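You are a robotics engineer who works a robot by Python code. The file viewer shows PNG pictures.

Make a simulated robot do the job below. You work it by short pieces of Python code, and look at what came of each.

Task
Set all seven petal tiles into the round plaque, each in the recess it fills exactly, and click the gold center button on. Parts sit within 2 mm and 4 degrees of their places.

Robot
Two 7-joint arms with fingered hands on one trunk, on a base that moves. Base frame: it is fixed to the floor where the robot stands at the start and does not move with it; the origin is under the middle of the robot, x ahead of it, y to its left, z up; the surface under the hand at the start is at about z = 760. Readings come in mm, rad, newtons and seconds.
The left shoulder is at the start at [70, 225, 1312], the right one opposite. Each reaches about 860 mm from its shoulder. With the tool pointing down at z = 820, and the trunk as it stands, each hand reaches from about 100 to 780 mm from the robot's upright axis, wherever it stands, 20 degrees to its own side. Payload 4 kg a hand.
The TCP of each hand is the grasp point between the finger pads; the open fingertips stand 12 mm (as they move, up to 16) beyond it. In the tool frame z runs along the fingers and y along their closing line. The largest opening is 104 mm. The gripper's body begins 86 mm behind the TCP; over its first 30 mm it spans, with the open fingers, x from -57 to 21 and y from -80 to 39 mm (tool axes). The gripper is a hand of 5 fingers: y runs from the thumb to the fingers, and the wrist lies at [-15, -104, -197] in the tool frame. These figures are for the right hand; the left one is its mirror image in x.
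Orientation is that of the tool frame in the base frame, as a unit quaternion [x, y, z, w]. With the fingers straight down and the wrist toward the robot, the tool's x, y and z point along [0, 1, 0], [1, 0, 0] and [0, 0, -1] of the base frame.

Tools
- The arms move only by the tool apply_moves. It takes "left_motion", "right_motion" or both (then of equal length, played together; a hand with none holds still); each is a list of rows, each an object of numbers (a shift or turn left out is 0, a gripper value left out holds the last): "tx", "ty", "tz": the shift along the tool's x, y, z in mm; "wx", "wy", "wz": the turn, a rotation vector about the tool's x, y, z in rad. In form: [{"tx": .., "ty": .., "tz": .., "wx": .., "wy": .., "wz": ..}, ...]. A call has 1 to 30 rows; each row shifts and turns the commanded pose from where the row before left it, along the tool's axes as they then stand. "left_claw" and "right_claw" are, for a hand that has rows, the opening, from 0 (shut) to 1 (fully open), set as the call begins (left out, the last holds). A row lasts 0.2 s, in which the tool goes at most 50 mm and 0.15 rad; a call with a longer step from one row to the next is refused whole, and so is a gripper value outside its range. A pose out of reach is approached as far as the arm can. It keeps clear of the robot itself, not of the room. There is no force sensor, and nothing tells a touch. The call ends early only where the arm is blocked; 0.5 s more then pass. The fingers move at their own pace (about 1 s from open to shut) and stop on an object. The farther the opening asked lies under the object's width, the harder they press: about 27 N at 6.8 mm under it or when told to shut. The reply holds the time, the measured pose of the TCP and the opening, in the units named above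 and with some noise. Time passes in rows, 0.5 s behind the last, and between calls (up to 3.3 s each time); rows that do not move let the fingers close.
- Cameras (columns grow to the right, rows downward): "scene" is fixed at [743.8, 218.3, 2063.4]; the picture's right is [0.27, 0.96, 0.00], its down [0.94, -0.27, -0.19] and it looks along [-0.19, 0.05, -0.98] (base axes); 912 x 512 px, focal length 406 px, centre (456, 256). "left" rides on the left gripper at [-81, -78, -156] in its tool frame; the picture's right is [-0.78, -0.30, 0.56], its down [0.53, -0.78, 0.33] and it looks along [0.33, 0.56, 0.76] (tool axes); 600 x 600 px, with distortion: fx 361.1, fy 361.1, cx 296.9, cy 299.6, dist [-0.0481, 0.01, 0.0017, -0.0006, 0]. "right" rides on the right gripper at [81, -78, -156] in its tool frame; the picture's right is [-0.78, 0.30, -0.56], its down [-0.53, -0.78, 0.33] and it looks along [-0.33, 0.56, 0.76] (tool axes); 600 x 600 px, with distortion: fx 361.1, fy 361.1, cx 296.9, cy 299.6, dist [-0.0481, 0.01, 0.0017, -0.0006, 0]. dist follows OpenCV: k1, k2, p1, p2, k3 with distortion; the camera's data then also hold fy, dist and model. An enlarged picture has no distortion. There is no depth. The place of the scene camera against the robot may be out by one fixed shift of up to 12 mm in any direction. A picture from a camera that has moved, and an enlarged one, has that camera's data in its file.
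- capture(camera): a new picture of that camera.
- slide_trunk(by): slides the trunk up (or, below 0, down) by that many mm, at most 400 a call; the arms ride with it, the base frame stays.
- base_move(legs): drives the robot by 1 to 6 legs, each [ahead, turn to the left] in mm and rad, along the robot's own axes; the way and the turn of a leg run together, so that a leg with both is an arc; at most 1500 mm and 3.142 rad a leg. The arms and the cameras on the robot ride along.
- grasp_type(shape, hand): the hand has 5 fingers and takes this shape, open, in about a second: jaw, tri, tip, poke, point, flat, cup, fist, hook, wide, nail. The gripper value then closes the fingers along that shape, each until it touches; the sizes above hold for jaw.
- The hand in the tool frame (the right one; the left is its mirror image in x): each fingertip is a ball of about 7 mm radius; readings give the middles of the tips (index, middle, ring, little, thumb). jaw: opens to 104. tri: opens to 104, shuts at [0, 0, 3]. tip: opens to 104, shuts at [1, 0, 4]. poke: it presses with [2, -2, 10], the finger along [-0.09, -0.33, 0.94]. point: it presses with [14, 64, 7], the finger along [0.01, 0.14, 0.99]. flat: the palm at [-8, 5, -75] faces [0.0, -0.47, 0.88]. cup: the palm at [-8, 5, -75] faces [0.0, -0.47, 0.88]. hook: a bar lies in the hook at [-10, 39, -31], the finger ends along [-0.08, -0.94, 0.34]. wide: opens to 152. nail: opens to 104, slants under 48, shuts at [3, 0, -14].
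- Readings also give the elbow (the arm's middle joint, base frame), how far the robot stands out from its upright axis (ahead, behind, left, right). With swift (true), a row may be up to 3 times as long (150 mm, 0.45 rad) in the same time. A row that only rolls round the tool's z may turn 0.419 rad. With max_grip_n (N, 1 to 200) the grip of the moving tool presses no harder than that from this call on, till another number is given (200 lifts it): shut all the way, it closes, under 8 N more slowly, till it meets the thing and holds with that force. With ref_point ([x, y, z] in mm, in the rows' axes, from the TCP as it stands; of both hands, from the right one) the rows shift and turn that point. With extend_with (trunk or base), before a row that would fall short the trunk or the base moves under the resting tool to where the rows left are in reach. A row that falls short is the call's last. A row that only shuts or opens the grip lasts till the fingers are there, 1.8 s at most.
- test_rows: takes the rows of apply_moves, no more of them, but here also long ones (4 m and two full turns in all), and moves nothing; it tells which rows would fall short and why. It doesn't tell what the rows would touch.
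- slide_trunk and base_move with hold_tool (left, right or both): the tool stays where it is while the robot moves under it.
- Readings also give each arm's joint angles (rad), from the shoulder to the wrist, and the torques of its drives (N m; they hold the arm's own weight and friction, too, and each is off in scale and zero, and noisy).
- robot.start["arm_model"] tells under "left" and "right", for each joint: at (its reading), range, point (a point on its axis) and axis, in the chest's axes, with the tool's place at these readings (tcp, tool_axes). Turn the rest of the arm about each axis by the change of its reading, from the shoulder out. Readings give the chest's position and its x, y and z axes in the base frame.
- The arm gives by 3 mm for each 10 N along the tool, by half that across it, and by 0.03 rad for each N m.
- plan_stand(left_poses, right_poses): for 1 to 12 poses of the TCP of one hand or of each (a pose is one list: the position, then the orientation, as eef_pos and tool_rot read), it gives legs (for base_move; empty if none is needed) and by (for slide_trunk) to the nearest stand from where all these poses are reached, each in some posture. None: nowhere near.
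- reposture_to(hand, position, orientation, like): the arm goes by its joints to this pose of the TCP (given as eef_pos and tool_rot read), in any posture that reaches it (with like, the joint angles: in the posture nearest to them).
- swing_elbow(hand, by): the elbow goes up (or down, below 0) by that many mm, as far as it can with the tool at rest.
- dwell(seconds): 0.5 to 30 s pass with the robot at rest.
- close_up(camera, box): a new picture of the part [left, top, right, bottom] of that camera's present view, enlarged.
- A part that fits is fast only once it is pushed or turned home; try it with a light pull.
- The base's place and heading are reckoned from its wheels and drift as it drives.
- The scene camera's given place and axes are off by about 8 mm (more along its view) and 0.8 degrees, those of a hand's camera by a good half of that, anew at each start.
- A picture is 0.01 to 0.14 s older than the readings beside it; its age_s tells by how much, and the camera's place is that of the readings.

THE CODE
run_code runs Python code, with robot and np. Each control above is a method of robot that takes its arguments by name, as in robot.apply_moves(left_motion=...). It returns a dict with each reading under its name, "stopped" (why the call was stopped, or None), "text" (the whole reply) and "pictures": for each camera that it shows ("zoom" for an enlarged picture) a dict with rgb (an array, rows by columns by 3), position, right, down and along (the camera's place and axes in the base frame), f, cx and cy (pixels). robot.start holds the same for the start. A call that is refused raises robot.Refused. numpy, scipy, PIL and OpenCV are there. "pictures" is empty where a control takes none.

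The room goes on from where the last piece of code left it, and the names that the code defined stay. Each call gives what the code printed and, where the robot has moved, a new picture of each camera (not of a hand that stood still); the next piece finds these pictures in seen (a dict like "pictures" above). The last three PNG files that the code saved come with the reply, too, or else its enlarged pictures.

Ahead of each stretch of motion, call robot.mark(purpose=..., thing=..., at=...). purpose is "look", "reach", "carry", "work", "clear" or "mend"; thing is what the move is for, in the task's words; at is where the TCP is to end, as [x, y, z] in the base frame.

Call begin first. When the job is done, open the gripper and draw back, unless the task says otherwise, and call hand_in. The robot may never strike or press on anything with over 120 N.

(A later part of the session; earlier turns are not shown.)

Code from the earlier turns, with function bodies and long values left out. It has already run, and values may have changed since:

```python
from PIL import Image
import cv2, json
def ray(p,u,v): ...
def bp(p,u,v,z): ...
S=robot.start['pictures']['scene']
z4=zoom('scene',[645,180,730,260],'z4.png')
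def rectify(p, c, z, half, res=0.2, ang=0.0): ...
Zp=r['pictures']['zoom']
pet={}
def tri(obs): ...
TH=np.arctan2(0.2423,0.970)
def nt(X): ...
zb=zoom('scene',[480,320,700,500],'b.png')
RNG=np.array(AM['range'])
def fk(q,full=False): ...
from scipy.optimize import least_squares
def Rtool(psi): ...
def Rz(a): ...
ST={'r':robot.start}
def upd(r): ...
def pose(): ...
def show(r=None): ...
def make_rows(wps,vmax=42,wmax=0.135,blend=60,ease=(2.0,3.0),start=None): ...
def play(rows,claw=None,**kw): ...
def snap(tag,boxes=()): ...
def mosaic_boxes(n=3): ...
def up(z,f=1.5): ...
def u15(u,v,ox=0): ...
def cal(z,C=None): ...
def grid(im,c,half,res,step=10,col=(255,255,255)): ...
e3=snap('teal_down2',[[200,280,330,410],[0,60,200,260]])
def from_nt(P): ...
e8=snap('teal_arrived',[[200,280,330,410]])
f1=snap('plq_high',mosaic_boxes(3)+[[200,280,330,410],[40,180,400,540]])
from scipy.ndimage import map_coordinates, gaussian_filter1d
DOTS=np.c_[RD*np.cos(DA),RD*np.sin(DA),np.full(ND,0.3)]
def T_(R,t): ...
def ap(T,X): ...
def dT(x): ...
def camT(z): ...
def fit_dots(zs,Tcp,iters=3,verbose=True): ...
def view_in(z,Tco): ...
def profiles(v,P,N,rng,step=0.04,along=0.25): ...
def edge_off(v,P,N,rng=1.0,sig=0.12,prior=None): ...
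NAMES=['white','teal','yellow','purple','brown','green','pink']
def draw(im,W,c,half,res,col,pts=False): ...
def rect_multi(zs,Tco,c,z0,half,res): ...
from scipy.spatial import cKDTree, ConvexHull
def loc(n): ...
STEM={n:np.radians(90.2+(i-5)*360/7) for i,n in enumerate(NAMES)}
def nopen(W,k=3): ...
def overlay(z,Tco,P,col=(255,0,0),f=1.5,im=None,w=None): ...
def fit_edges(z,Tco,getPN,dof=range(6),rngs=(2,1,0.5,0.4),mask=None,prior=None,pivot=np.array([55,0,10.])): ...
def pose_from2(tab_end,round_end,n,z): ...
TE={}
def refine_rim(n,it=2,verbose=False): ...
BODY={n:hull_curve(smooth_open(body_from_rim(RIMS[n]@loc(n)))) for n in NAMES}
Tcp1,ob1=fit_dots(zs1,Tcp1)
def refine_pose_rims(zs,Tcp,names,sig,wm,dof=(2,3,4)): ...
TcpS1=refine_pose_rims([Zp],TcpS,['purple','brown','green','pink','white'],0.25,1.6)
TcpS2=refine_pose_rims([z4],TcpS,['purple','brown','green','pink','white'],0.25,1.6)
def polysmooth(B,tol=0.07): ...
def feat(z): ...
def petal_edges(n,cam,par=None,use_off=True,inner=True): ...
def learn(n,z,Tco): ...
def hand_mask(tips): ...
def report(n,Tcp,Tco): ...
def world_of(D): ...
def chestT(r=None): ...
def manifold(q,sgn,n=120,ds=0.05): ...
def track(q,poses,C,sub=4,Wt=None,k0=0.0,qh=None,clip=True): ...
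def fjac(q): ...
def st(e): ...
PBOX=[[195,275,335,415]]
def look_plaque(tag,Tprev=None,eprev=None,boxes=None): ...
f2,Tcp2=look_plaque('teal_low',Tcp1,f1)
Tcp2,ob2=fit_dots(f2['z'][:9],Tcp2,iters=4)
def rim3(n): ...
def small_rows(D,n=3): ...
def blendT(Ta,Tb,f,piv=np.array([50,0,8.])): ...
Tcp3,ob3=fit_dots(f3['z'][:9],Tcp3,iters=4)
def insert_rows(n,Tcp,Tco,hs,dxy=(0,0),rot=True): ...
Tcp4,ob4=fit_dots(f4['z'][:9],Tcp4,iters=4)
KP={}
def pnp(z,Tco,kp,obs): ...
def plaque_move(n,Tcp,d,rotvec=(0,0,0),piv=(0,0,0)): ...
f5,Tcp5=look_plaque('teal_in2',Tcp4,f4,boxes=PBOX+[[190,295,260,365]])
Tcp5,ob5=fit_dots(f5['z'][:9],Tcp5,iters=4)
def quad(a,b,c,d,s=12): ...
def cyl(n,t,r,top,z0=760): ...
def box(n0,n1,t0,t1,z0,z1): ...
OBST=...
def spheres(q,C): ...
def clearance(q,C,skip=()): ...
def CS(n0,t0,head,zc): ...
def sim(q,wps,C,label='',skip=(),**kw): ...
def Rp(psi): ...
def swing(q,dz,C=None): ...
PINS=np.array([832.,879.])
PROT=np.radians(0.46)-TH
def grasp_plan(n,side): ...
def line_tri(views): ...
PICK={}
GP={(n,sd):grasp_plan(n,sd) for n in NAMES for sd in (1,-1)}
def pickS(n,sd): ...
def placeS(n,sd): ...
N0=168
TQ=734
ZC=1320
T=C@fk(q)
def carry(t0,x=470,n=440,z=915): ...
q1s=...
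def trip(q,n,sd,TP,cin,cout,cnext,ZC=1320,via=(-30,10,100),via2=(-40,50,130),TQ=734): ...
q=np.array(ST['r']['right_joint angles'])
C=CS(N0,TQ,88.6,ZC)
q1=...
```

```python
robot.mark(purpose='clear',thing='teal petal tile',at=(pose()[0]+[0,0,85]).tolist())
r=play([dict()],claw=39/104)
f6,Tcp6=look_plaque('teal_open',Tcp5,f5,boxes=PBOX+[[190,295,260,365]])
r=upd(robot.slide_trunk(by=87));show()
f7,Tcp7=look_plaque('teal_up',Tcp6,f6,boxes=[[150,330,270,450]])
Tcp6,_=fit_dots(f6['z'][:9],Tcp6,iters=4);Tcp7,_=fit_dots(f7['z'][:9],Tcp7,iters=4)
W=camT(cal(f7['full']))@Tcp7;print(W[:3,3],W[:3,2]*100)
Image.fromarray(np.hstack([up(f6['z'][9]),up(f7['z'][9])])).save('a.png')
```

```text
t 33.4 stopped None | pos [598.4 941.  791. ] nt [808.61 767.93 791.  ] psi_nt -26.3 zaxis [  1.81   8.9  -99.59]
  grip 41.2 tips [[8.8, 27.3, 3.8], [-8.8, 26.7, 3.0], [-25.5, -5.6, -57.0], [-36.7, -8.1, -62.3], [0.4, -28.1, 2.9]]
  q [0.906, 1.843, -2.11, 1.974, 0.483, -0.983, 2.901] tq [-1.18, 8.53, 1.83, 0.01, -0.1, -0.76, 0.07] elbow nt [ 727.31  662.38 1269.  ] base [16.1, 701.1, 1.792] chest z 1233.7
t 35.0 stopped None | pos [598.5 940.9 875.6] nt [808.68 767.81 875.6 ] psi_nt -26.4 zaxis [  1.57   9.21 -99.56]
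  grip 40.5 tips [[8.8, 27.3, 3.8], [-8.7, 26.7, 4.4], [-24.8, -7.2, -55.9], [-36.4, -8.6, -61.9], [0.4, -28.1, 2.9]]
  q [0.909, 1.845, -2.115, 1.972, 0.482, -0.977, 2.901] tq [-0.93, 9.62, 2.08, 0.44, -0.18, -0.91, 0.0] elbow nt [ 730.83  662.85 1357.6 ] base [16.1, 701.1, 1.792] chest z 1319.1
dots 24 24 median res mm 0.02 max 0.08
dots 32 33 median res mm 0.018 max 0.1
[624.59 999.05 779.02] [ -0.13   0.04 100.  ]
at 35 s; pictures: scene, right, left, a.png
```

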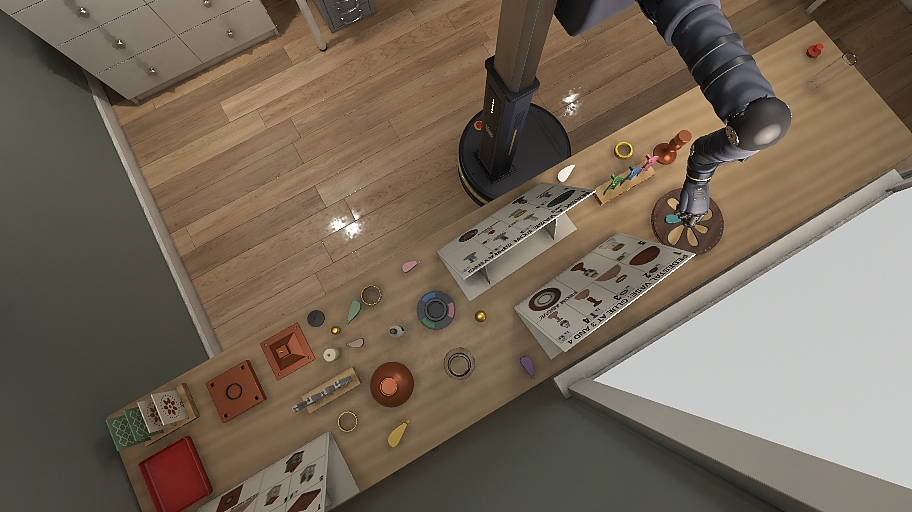

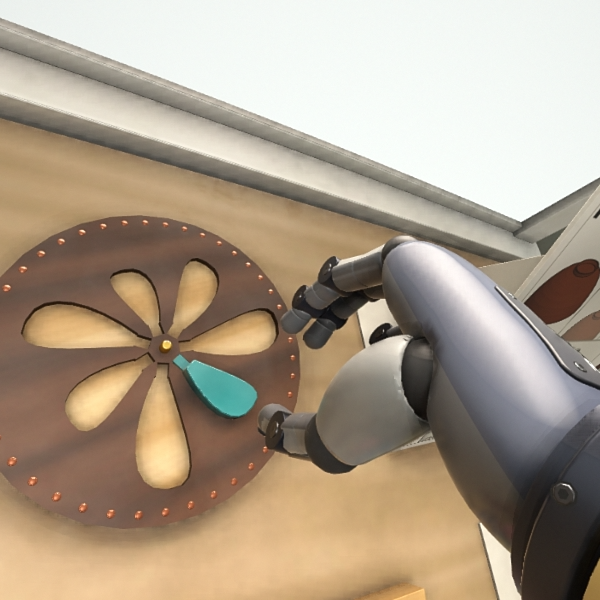

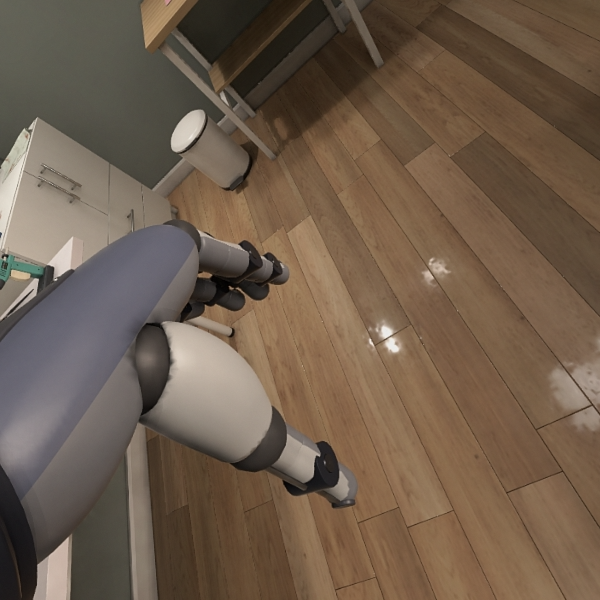

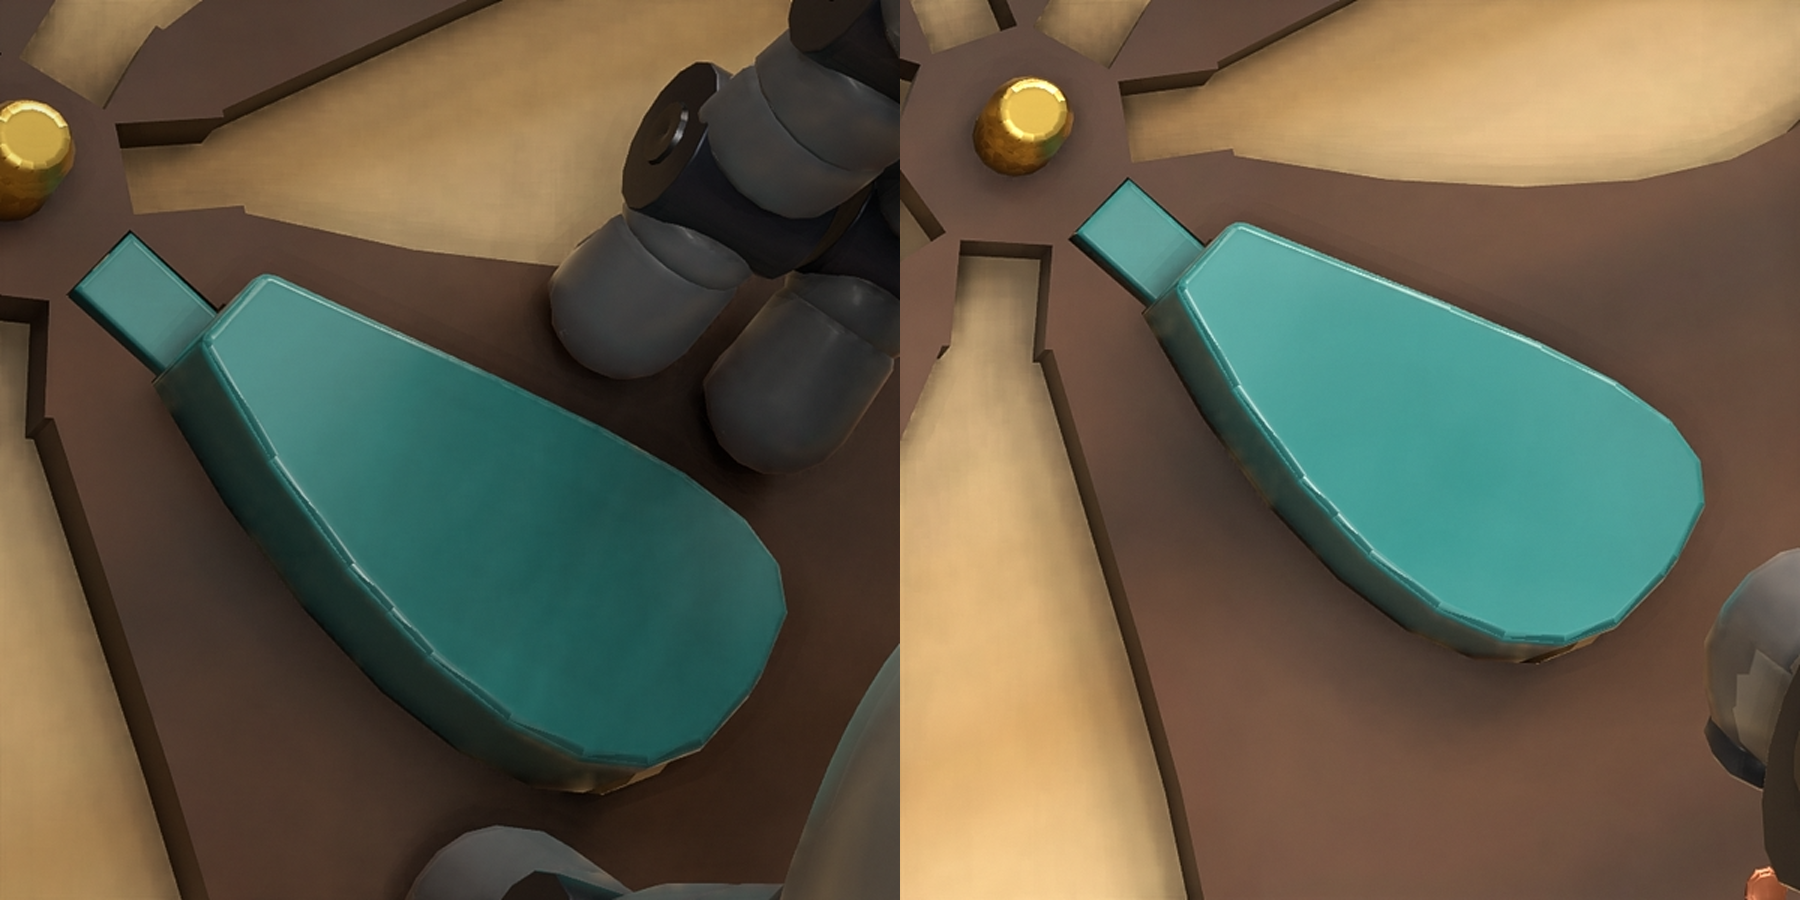

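```python
def seated_fit(n,z,Tcp,T0=None,dof=(2,3,4,5),tips=None):
    Tco=Tcp@T_(Rz(STEM[n]),[0,0,-6]) if T0 is None else T0
    def g(c):
        P,N,kind,idx=petal_edges(n,c,inner=False);m=P[:,2]>3;return P[m],N[m]
    mask=None if tips is None else (lambda q,ci,co,hm=hand_mask(tips):hm(q))
    Tco,P,N,ok,s=fit_edges(feat(z),Tco,g,dof=dof,rngs=(1.5,1,0.5,0.4),mask=mask)
    return Tco,overlay(z,Tco,P,w=ok)
for e,Tc in ((f6,Tcp6),(f7,Tcp7)):
    Ts,im=seated_fit('teal',e['z'][9],Tc,dof=(2,3,4));report('teal',Tc,Ts)
    Ts,im=seated_fit('teal',e['z'][9],Tc);report('teal',Tc,Ts)
zs_=robot.close_up(camera='scene',box=[635,190,740,250])['pictures']['zoom']
TcS,_=fit_dots([zs_],TcpS1)
Ts,im2=seated_fit('teal',zs_,TcS,dof=(2,3,4));report('teal',TcS,Ts)
others=[n for n in NAMES if n!='teal']
for e,Tc in ((f2,Tcp2),(f6,Tcp6),(f7,Tcp7)): refine_pose_rims(e['z'][:9],Tc,['purple','brown','green','pink','white'],0.1,0.8)
RIMV=[(z,Tcp7,0.1,0.8,1.0) for z in f7['z'][:9]]+[(z,Tcp2,0.08,0.7,1.0) for z in f2['z'][:9]]+[(z,Tcp1,0.1,0.8,1.0) for z in f1['z'][:9]]+[(Zp,TcpS1,0.25,1.6,0.05),(z4,TcpS2,0.25,1.6,0.05)]
for n in others:
    BODY[n],g=refine_rim(n,2);BODY[n]=polysmooth(BODY[n]);print(n,g.mean().round(2),BODY[n][[0,-1]].round(1).tolist())
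im3=rect_multi(f7['z'],Tcp7,[0,0],0,100,0.14)
for n in NAMES: draw(im3,BODY[n]@loc(n).T,[0,0],100,0.14,(0,255,0))
Image.fromarray(im3).save('a.png');Image.fromarray(im2).save('b.png')
```

```text
teal tab end d [-0.33  0.82 -6.  ] round end d [-0.22 -0.24 -6.  ] rot deg [ 0.    0.   -0.93]
teal tab end d [-0.36  0.76 -5.9 ] round end d [-0.25 -0.3  -5.9 ] rot deg [-0.    0.   -0.93]
teal tab end d [-0.32  0.77 -6.  ] round end d [-0.2  -0.38 -6.  ] rot deg [ 0.    0.   -1.01]
teal tab end d [-0.48  0.39 -5.27] round end d [-0.37 -0.65 -5.27] rot deg [-0.    0.   -0.91]
dots 26 26 median res mm 0.024 max 0.18
teal tab end d [ 0.4  -0.73 -6.  ] round end d [ 0.61 -2.98 -6.  ] rot deg [ 0.    0.   -1.97]
rim shift 0.002 [ 0.06 -0.   -0.  ] 1261
rim shift 0.0 [ 0.  0. -0.] 1264
rim shift 0.006 [ 0.07  0.   -0.01] 1322
rim shift 0.0 [ 0.    0.   -0.01] 1321
rim shift 0.0 [ 0.02 -0.01 -0.01] 1188
rim shift 0.0 [-0.    0.   -0.01] 1185
white 0.93 [[21.6, -5.3], [24.0, 6.1]]
yellow 0.96 [[22.0, -5.7], [23.6, 5.8]]
purple 1.0 [[21.6, -5.6], [24.7, 6.4]]
brown 1.0 [[21.8, -5.4], [23.5, 6.2]]
green 1.0 [[22.0, -5.4], [24.4, 6.5]]
pink 1.0 [[21.7, -5.2], [23.7, 6.3]]
at 35 s; pictures: a.png, b.png
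```

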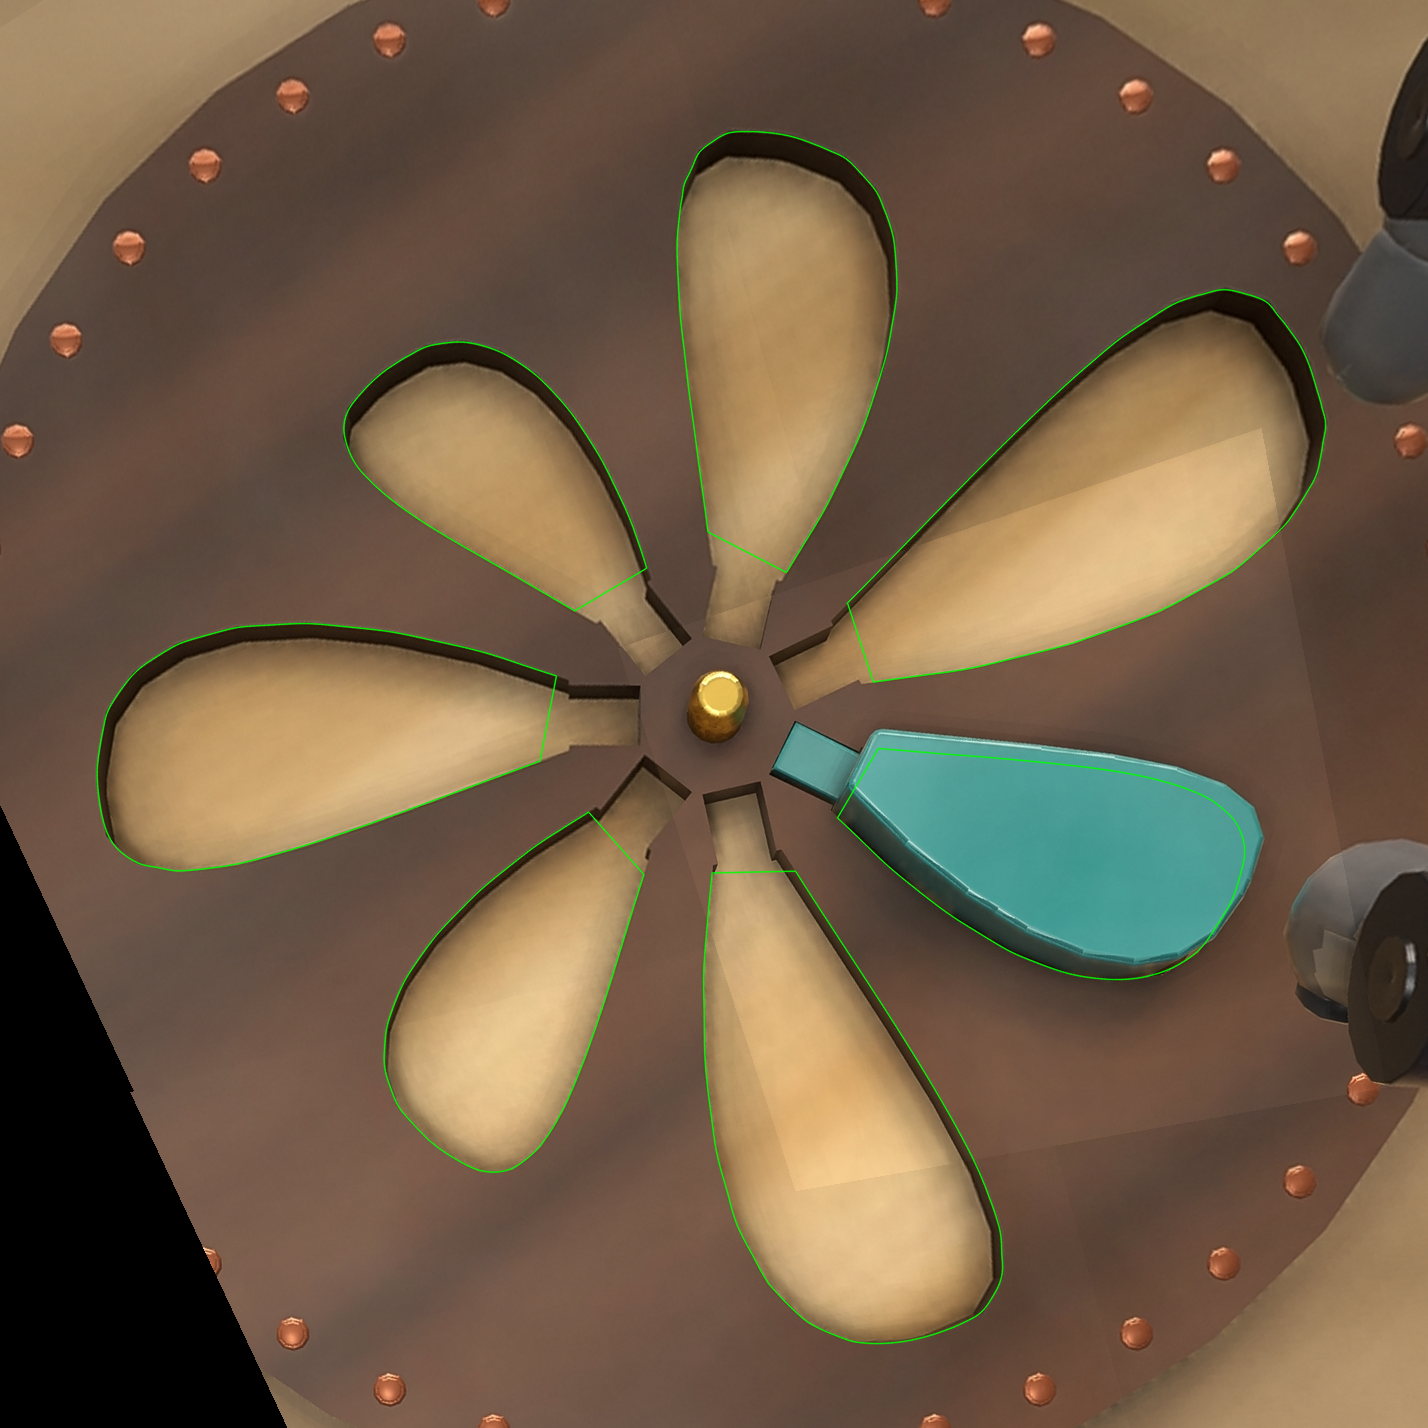

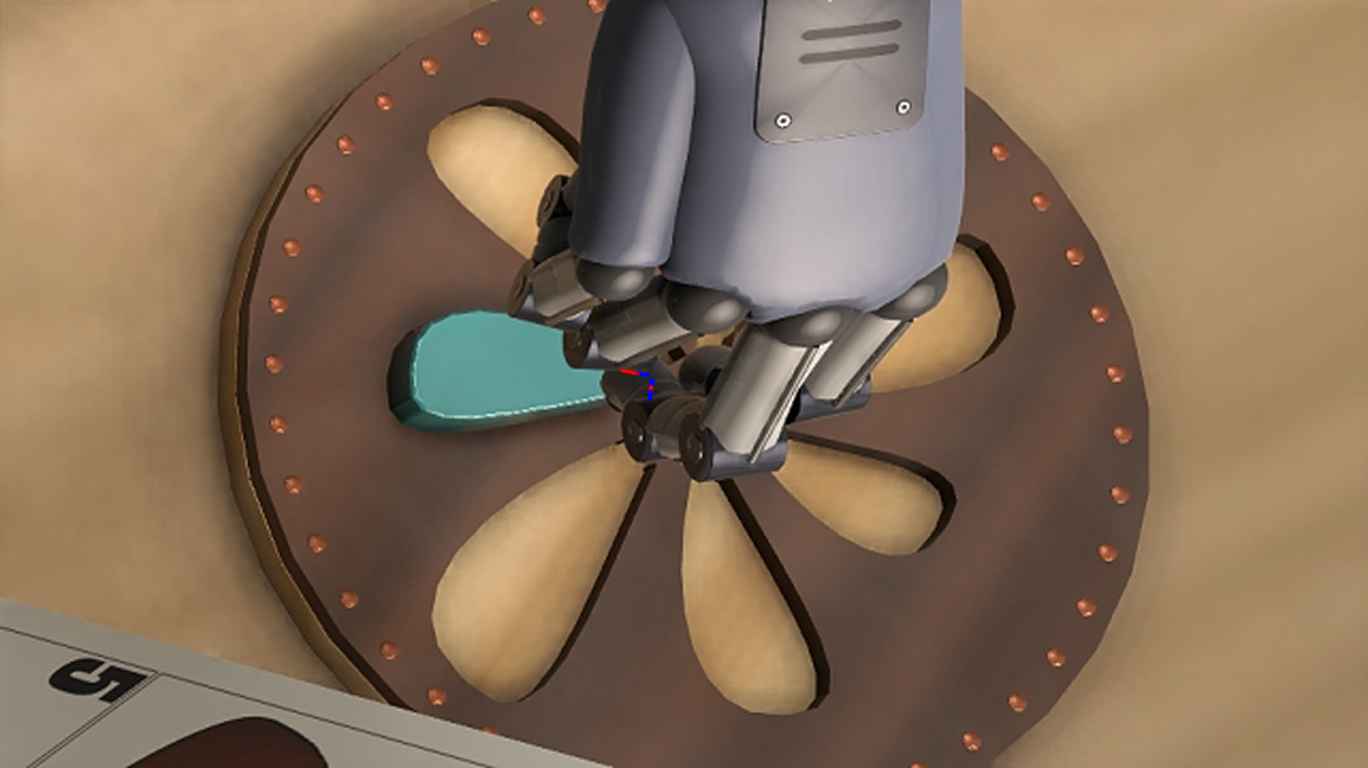

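```python
zt7=robot.close_up(camera='right',box=[145,320,215,390])['pictures']['zoom']
ims=[]
for z,Tc in ((f6['z'][10],Tcp6),(zt7,Tcp7)):
    v=view_in(z,Tc@T_(Rz(STEM['teal']),[0,0,0]))
    print(v['position'])
    ims.append(grid(rectify(v,[17,0],0,9,0.02),[17,0],9,0.02,1))
Image.fromarray(np.hstack(ims)).save('a.png')
ims=[]
for zz in (0,5.9):
    ims.append(grid(rectify(view_in(e3['z'][0],TE['e3']),[17,0],zz,9,0.02),[17,0],9,0.02,1))
Image.fromarray(np.hstack(ims)).save('b.png')
# triangulate top corners of the seated petal
va=view_in(f6['z'][9],Tcp6@T_(Rz(STEM['teal']),[0,0,0]));vb=view_in(f7['z'][9],Tcp7@T_(Rz(STEM['teal']),[0,0,0]))
for k,a,b in (('D',(780,567),(800,460)),('E',(787,611),(804,502)),('F',(266,274),(339,222)),('G',(202,339),(278,285)),('H',(270,457),(334,386)),('I',(347,562),(399,477))):
    print(k,tri([(va,*u15(*a)),(vb,*u15(*b))]),KP[k])
```

```text
[ 15.88 -88.27 177.45]
[ 15.28 -86.47 262.31]
D (array([71.78, 16.86,  9.61]), array([0.1, 0.1])) [71.91 17.6  15.1 ]
E (array([74.42, 13.75,  9.96]), array([0., 0.])) [74.85 14.68 15.1 ]
F (array([21.41,  4.63,  9.03]), array([0., 0.])) [21.46  4.12 15.1 ]
G (array([21.09, -3.93,  9.69]), array([0.1, 0.1])) [21.48 -4.04 15.  ]
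H (array([31.29, -7.61,  9.58]), array([0.1, 0.1])) [31.78 -7.43 14.9 ]
I (array([ 41.32, -10.16,   9.96]), array([0.1, 0.1])) [42.25 -9.88 14.9 ]
at 35 s; pictures: a.png, b.png
```

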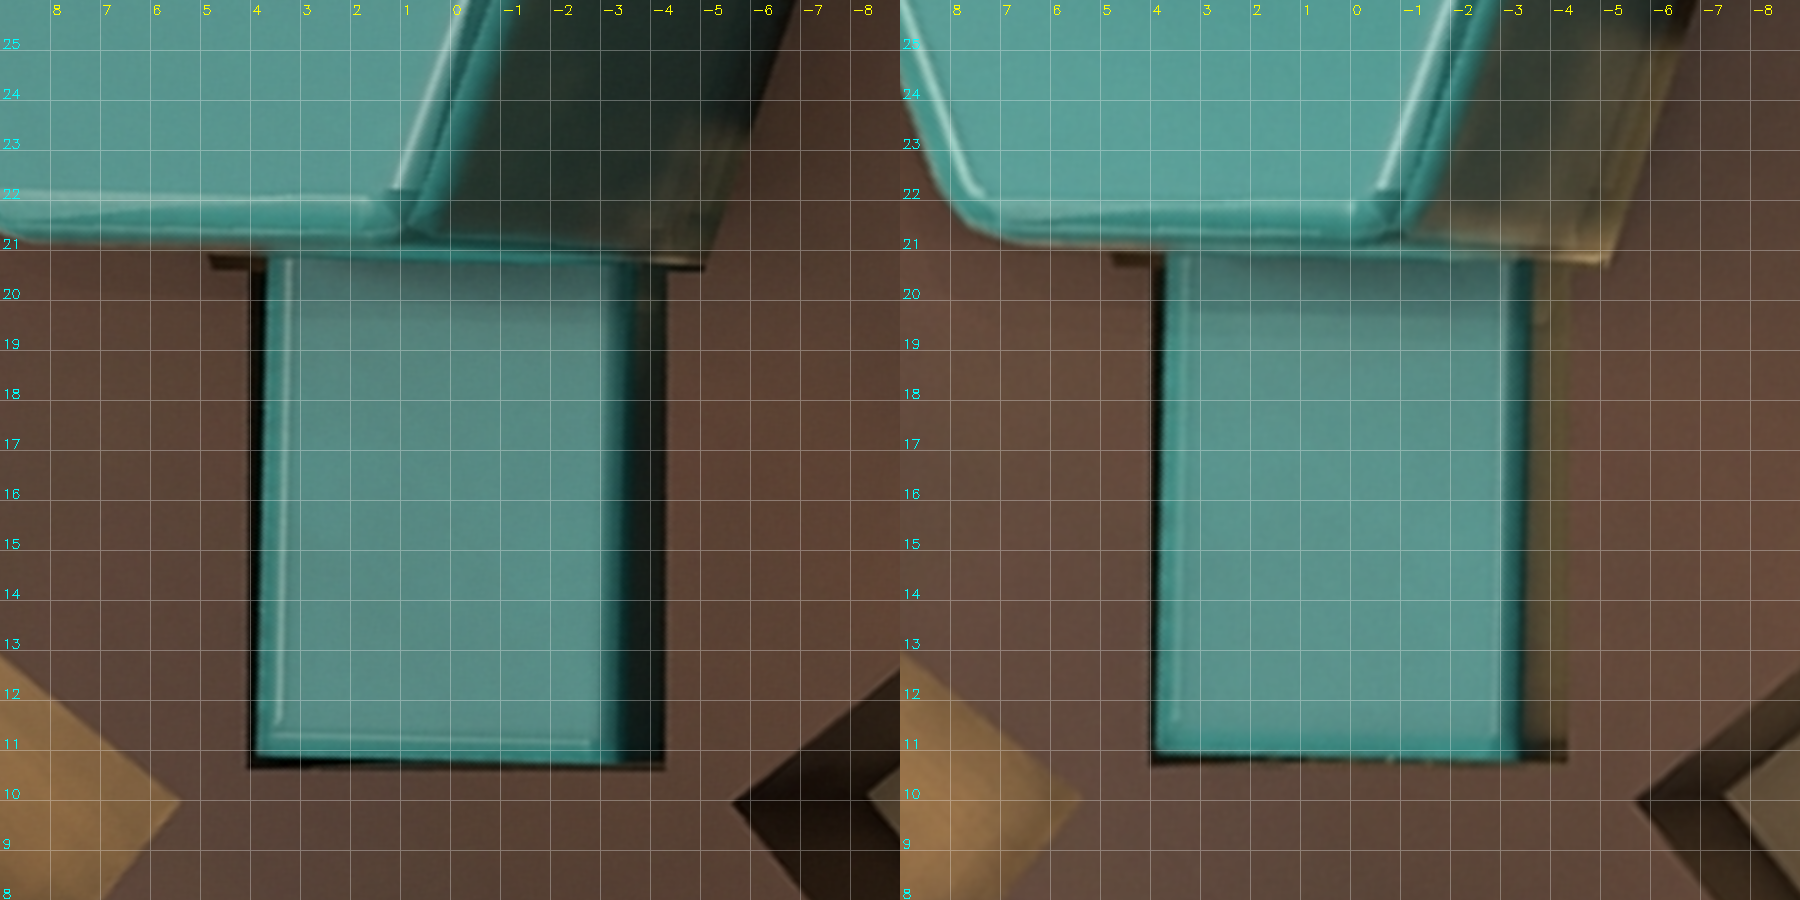

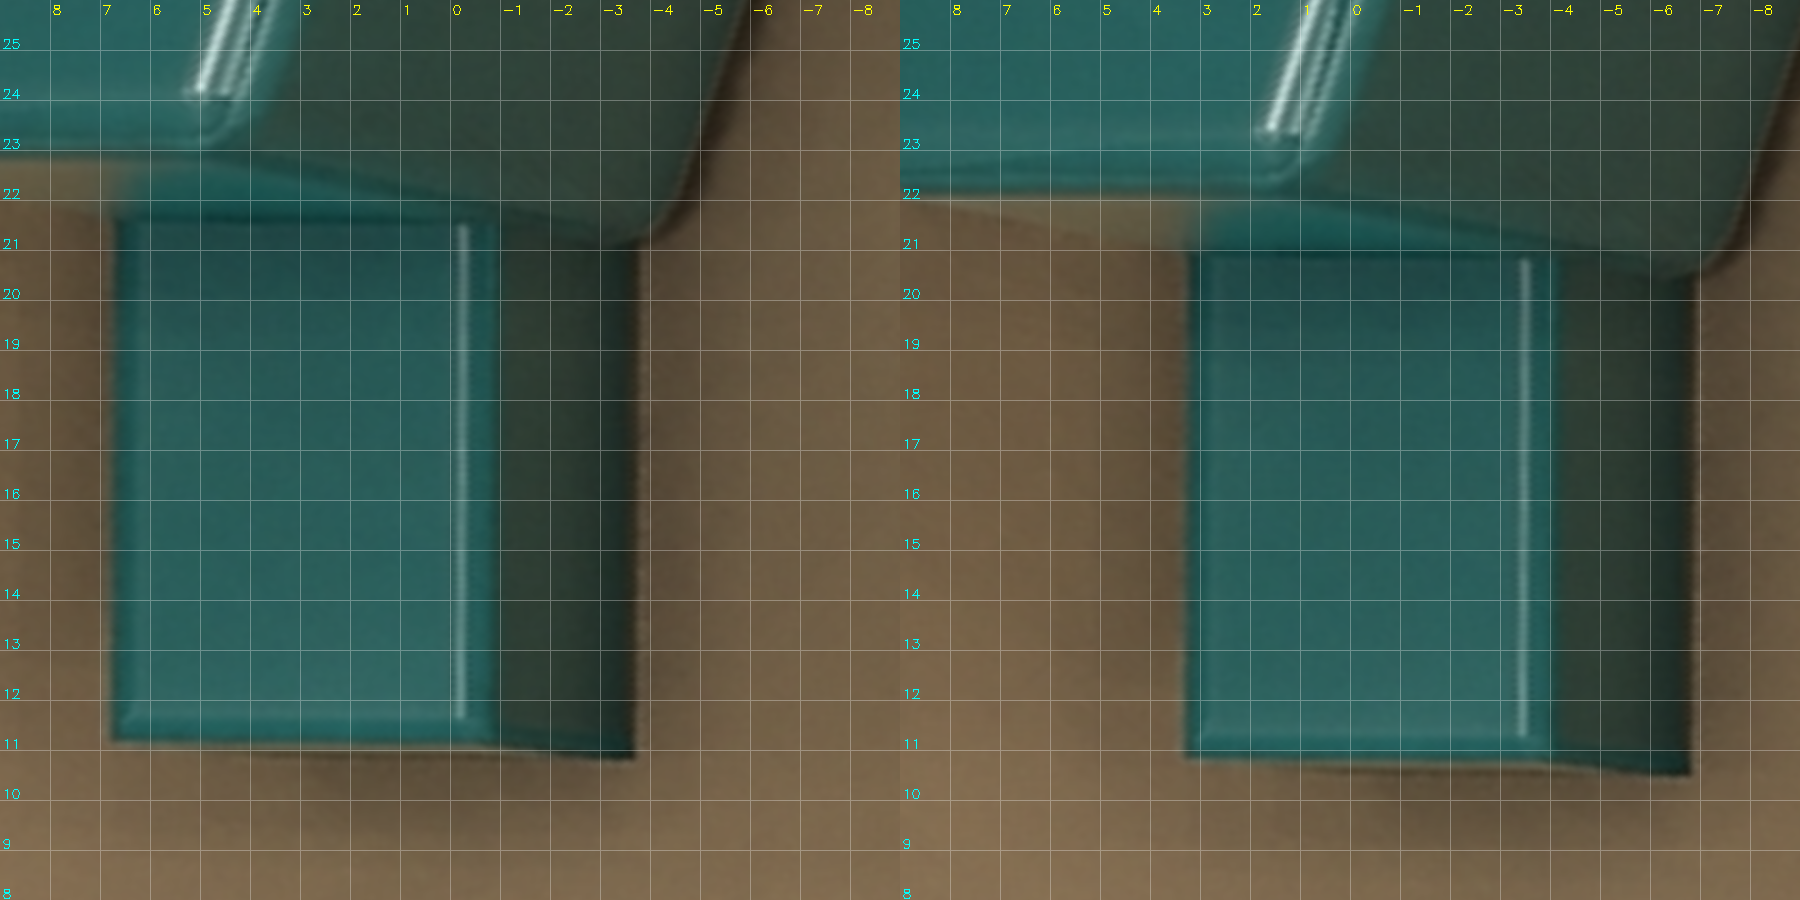

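```python
def line_meas(z,Tco,P,N,sig=0.1,rng=0.7):
    v=view_in(z,Tco);d=v['position']-P;wall=-6*(N*d).sum(1)/d[:,2]
    s,pr=profiles(v,P,N,rng+4*sig);L=pr.mean(2);st=s[1]-s[0];g=gaussian_filter1d(L,sig/st,axis=1,order=1,mode='nearest')/st
    ok=np.isfinite(g).all(1);g=np.nan_to_num(g)*np.where(wall>0,1,-1)[:,None]
    i=np.clip((g*(np.abs(s)<=rng)).argmax(1),1,len(s)-2);r=np.arange(len(P));a,b,c=g[r,i-1],g[r,i],g[r,i+1]
    off=s[i]+st*np.clip(0.5*(a-c)/(a-2*b+c-1e-9),-1,1);ok&=(b>15)&((wall>0.6)|(wall<-0.2))
    return off,ok
def slot_edges():
    xs=np.arange(12,19.5,0.4);ys=np.arange(-3,3.1,0.4)
    return [(np.c_[xs,0*xs+4.2,0*xs],np.tile([0,1.,0],(len(xs),1))),(np.c_[xs,0*xs-4.2,0*xs],np.tile([0,-1.,0],(len(xs),1))),(np.c_[0*ys+10.65,ys,0*ys],np.tile([-1.,0,0],(len(ys),1)))]
zc7=robot.close_up(camera='right',box=[115,295,215,395])['pictures']['zoom']
for zs,Tc in (([zc7],Tcp7),(f2['z'][:9],Tcp2),(f6['z'][:9],Tcp6)):
    A=[];b=[]
    for n in others:
        o=[]
        for P,N in slot_edges():
            v=np.concatenate([(lambda t:t[0][t[1]])(line_meas(z,Tc@T_(Rz(STEM[n]),[0,0,0]),P,N)) for z in zs])
            o.append(np.median(v) if len(v)>6 else np.nan)
            if len(v)>6:
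                p_=loc(n)@P.mean(0)[:2];n_=loc(n)@N[0,:2];A.append([n_[1]*p_[0]-n_[0]*p_[1],*n_,N[0,0]==0,N[0,0]!=0]);b.append(o[-1])
    x=np.linalg.lstsq(np.array(A,float),np.array(b),rcond=None)[0];print('rot deg',np.degrees(x[0]).round(2),'shift',x[1:3],'side/end offs',x[3:],'res',np.std(np.array(A,float)@x-b).round(3))
# depth of the recess
for zs,Tc in ((f7['z'][:9],Tcp7),(f2['z'][:9],Tcp2)):
    ds=[]
    for z in zs:
        for n in ('purple','brown','green','yellow'):
            v=view_in(z,Tc@T_(Rz(STEM[n]),[0,0,0]));B=BODY[n];N=nopen(B);P=np.c_[B,0*B[:,0]-6];N3=np.c_[N,0*N[:,0]]
            d=v['position']-P;k=-(N3*d).sum(1)/d[:,2];m=k>0.4
            if m.sum()<5: continue
            off,stg,ci,co=edge_off(v,P[m],N3[m],0.7,0.1);g=(stg>60)
            ds+=list((6-off/k[m])[g])
    print('depth',np.median(ds),len(ds))
# pin
vp=view_in(zc7,Tcp7);Image.fromarray(np.hstack([grid(rectify(vp,[0,0],zz,7,0.025),[0,0],7,0.025,1) for zz in (0,8,10)])).save('a.png')
print(vp['position'])
```

```text
rot deg -0.04 shift [-0.15 -0.3 ] side/end offs [-0.07  0.14] res 0.153
rot deg -0.08 shift [-0.13 -0.12] side/end offs [-0.06  0.26] res 0.084
rot deg -0.21 shift [-0.14 -0.07] side/end offs [-0.01  0.26] res 0.01
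depth 5.885210429984905 211
depth 5.86800670664743 350
[-84.62  23.46 262.31]
at 35 s; pictures: a.png
```

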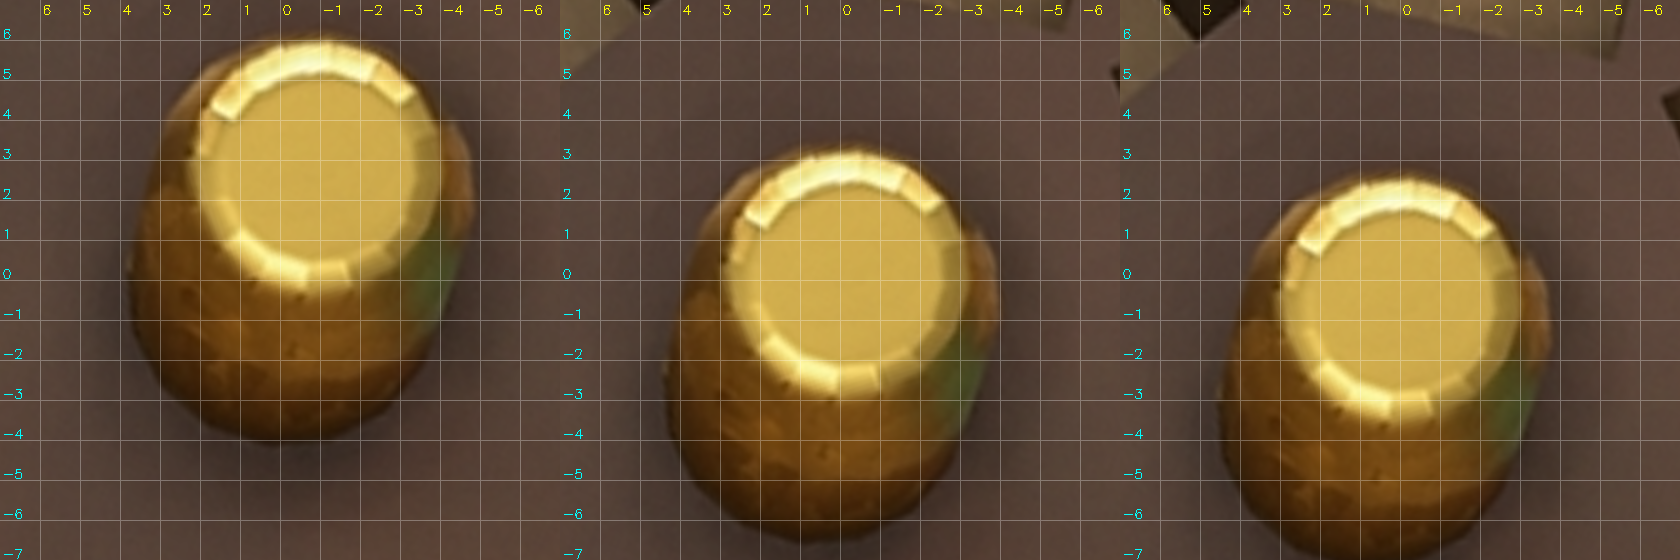

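```python
sh=np.array([0.14,0.13])
DOTS[:,:2]+=sh
for n in NAMES: BODY[n]=BODY[n]+sh@loc(n)
for T in (Tcp1,Tcp2,Tcp3,Tcp4,Tcp5,Tcp6,Tcp7,TcpS1,TcpS2): T[:]=T@T_(np.eye(3),[-sh[0],-sh[1],0])
PAR=dict(c=0.75,tw=3.52,te=11.08,HP=15.3,HT=5.6)
GP={(n,sd):grasp_plan(n,sd) for n in NAMES for sd in (1,-1)}
def baseT(r=None):
    x,y,h=(r or ST['r'])['robot x, y, heading'];return T_(Rz(h),[x,y,0])
def carry_w(psi_rel,x=470,y=-272,z=915):
    B=baseT();return ap(B,[x,y,z])[0],B[:3,:3]@Rtool(np.radians(psi_rel))
TSW=T_(np.eye(3),[-17,58,0])@T_(Rz(-TH),[0,0,0])   # odometry -> scene(table) frame
def check(wps,label='',skip=(),**kw):
    q=np.clip(np.array(ST['r']['right_joint angles']),RNG[:,0],RNG[:,1]);C=TSW@chestT()
    return sim(q,[(ap(TSW,p)[0],TSW[:3,:3]@R) for p,R in wps],C,label,skip,**kw)
def Rn(psi): return Rtool(np.radians(psi)+TH)
wps=[(from_nt([712,872,955]),Rn(8)),carry_w(-40)]
q1=check(wps,'retreat')
C=TSW@chestT()
for dz in (-170,-200,-215):
    qs=swing(q1,dz);print(dz,qs,ap(C,fk(qs,True)[1])[3].round(),clearance(qs,C)[:2])
rows,ps=make_rows(wps);print(robot.test_rows(right_motion=rows)['text'][:80])
robot.mark(purpose='clear',thing='teal petal tile',at=wps[-1][0].tolist())
r=play(rows)
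```

```text
retreat        rows 16 q [ 1.08  0.94 -1.68  2.01  0.46 -1.49  1.99] err 0.0 marg j7 0.12 elbow [ 652.  972. 1218.] [(45, 'stick', 'tips'), (62, 'stencils', 'tips'), (118, 'board2', 'hand')]
-170 [ 0.19  0.58 -0.5   2.01 -0.01 -1.66  1.25] [ 567.  860. 1046.] [(105, 'stencils', 'upper'), (124, 'stick', 'upper')]
-200 [ 0.1   0.41 -0.33  2.01 -0.14 -1.65  1.05] [ 518.  841. 1017.] [(96, 'stencils', 'upper'), (123, 'stick', 'upper')]
-215 [ 0.07  0.28 -0.22  2.01 -0.23 -1.62  0.91] [ 479.  832. 1002.] [(110, 'stencils', 'upper'), (138, 'stick', 'upper')]
every row is in reach
right fingertips at the last pose, as now bent (base frame
t 38.7 stopped None | pos [ 178.6 1218.1  914.5] nt [ 468.48 1138.5   914.5 ] psi_nt 48.9 zaxis [   0.3    -0.48 -100.  ]
  grip 40.5 tips [[8.8, 27.3, 3.8], [-8.7, 26.7, 4.4], [-24.8, -7.2, -55.9], [-36.4, -8.6, -61.9], [0.4, -28.1, 2.9]]
  q [1.073, 0.941, -1.672, 2.009, 0.459, -1.489, 1.984] tq [12.3, 2.64, 5.33, 2.13, -0.74, -0.35, 0.03] elbow nt [ 667.43  911.63 1215.3 ] base [16.1, 701.1, 1.792] chest z 1318.8
at 39 s; pictures: scene, right
```

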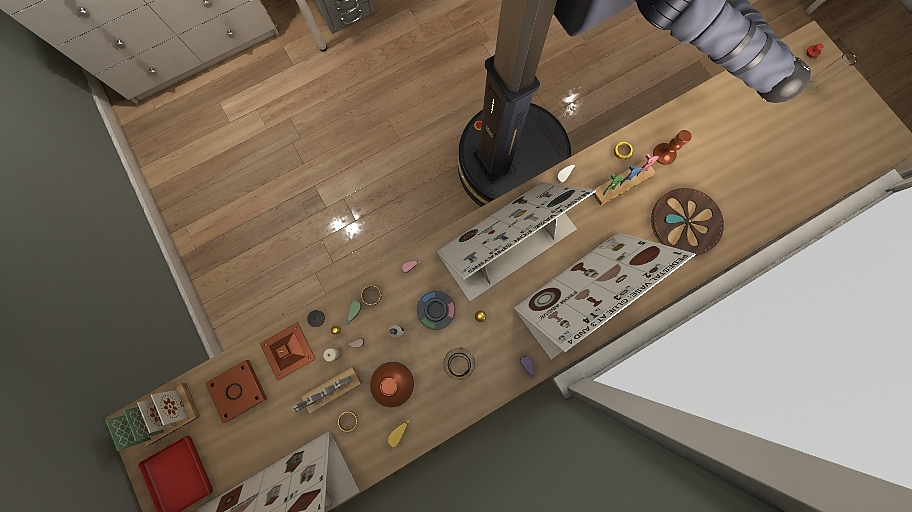

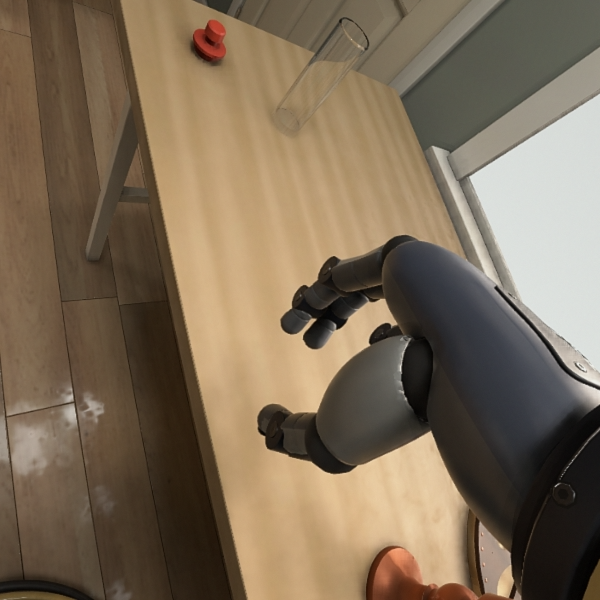

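```python
c=cal(robot.capture(camera='right')['pictures']['right'])
Bi=np.linalg.inv(baseT())
Ed=np.array([ap(Bi,bp(c,u,v,760))[0] for u,v in [(131,50),(160,195),(197,370),(243,590)]]);print(Ed, np.degrees(np.polyfit(Ed[:,0],Ed[:,1],1)[0]),np.polyfit(Ed[:,0],Ed[:,1],1)[1])
robot.mark(purpose='reach',thing='pink petal tile',at=[486,125,773])
r=upd(robot.swing_elbow(hand='right',by=-210));show()
print(r['stands out'])
def drive_check(d,n=24):
    q=np.array(ST['r']['right_joint angles']);best={}
    for s in np.linspace(0,d,n):
        C=TSW@baseT()@T_(np.eye(3),[s,0,0])@np.linalg.inv(baseT())@chestT()
        for dd,k,w in clearance(q,C)[:3]:
            if dd<best.get(k,(999,))[0]: best[k]=(dd,w)
    print(sorted([(v[0],k,v[1]) for k,v in best.items()])[:4],'end',C[:3,3].round())
drive_check(-1150)
```

```text
[[ 867.87 -278.48  760.  ]
 [ 676.47 -279.09  760.  ]
 [ 498.45 -279.73  760.  ]
 [ 319.9  -277.4   760.  ]] -0.07939415472670398 -277.8581100805248
t 40.9 stopped None | pos [ 177.2 1217.4  914.2] nt [ 466.95 1138.16  914.2 ] psi_nt 48.8 zaxis [  -0.14   -0.58 -100.  ]
  grip 40.5 tips [[8.8, 27.3, 3.8], [-8.7, 26.7, 4.4], [-24.8, -7.2, -55.9], [-36.4, -8.6, -61.9], [0.4, -28.1, 2.9]]
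  q [0.087, 0.365, -0.291, 2.012, -0.168, -1.646, 0.998] tq [8.67, 3.67, 1.97, 5.98, -0.75, 0.35, 0.14] elbow nt [ 523.05  782.57 1012.  ] base [16.1, 701.1, 1.792] chest z 1319.7
[525.0, 270.0, 545.0, 406.0]
[(47, 'board1', 'upper'), (100, 'stencils', 'upper'), (106, 'stick', 'tips'), (123, 'yring', 'tips')] end [ 137. -421. 1320.]
at 41 s; pictures: scene
```

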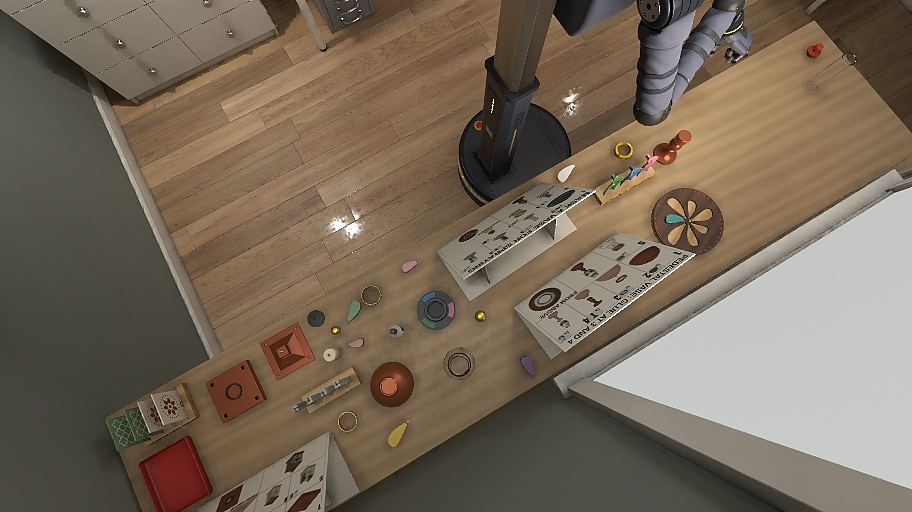

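```python
TSW=T_(Rz(np.radians(90)),[172,734,0])@np.linalg.inv(baseT())
drive_check(-1120)
r=upd(robot.base_move(legs=[[-1120,0]]));show()
print((TSW@baseT())[:3,3],np.degrees(np.arctan2((TSW@baseT())[1,0],(TSW@baseT())[0,0])))
g0=snap('pink_arrive',mosaic_boxes(3))
```

```text
[(41, 'board1', 'upper'), (100, 'stencils', 'upper'), (109, 'stick', 'tips'), (123, 'yring', 'tips')] end [ 168. -391. 1320.]
t 46.7 stopped None | pos [413.6 138.7 912.7] nt [434.88  34.33 912.7 ] psi_nt 48.2 zaxis [   0.49   -0.53 -100.  ]
  grip 40.5 tips [[8.8, 27.3, 3.8], [-8.7, 26.7, 4.4], [-24.8, -7.2, -55.9], [-36.4, -8.6, -61.9], [0.4, -28.1, 2.9]]
  q [0.089, 0.368, -0.295, 2.011, -0.171, -1.644, 1.004] tq [8.51, 2.58, 2.05, 5.83, -0.62, 0.18, 0.05] elbow nt [ 487.9  -325.75 1007.7 ] base [244.5, -383.0, 1.783] chest z 1317.3
[ 156.98 -373.8     0.  ] 89.48433798438224
at 47 s; pictures: scene, right, left, 228_zoom.png, 229_zoom.png, 230_zoom.png
```

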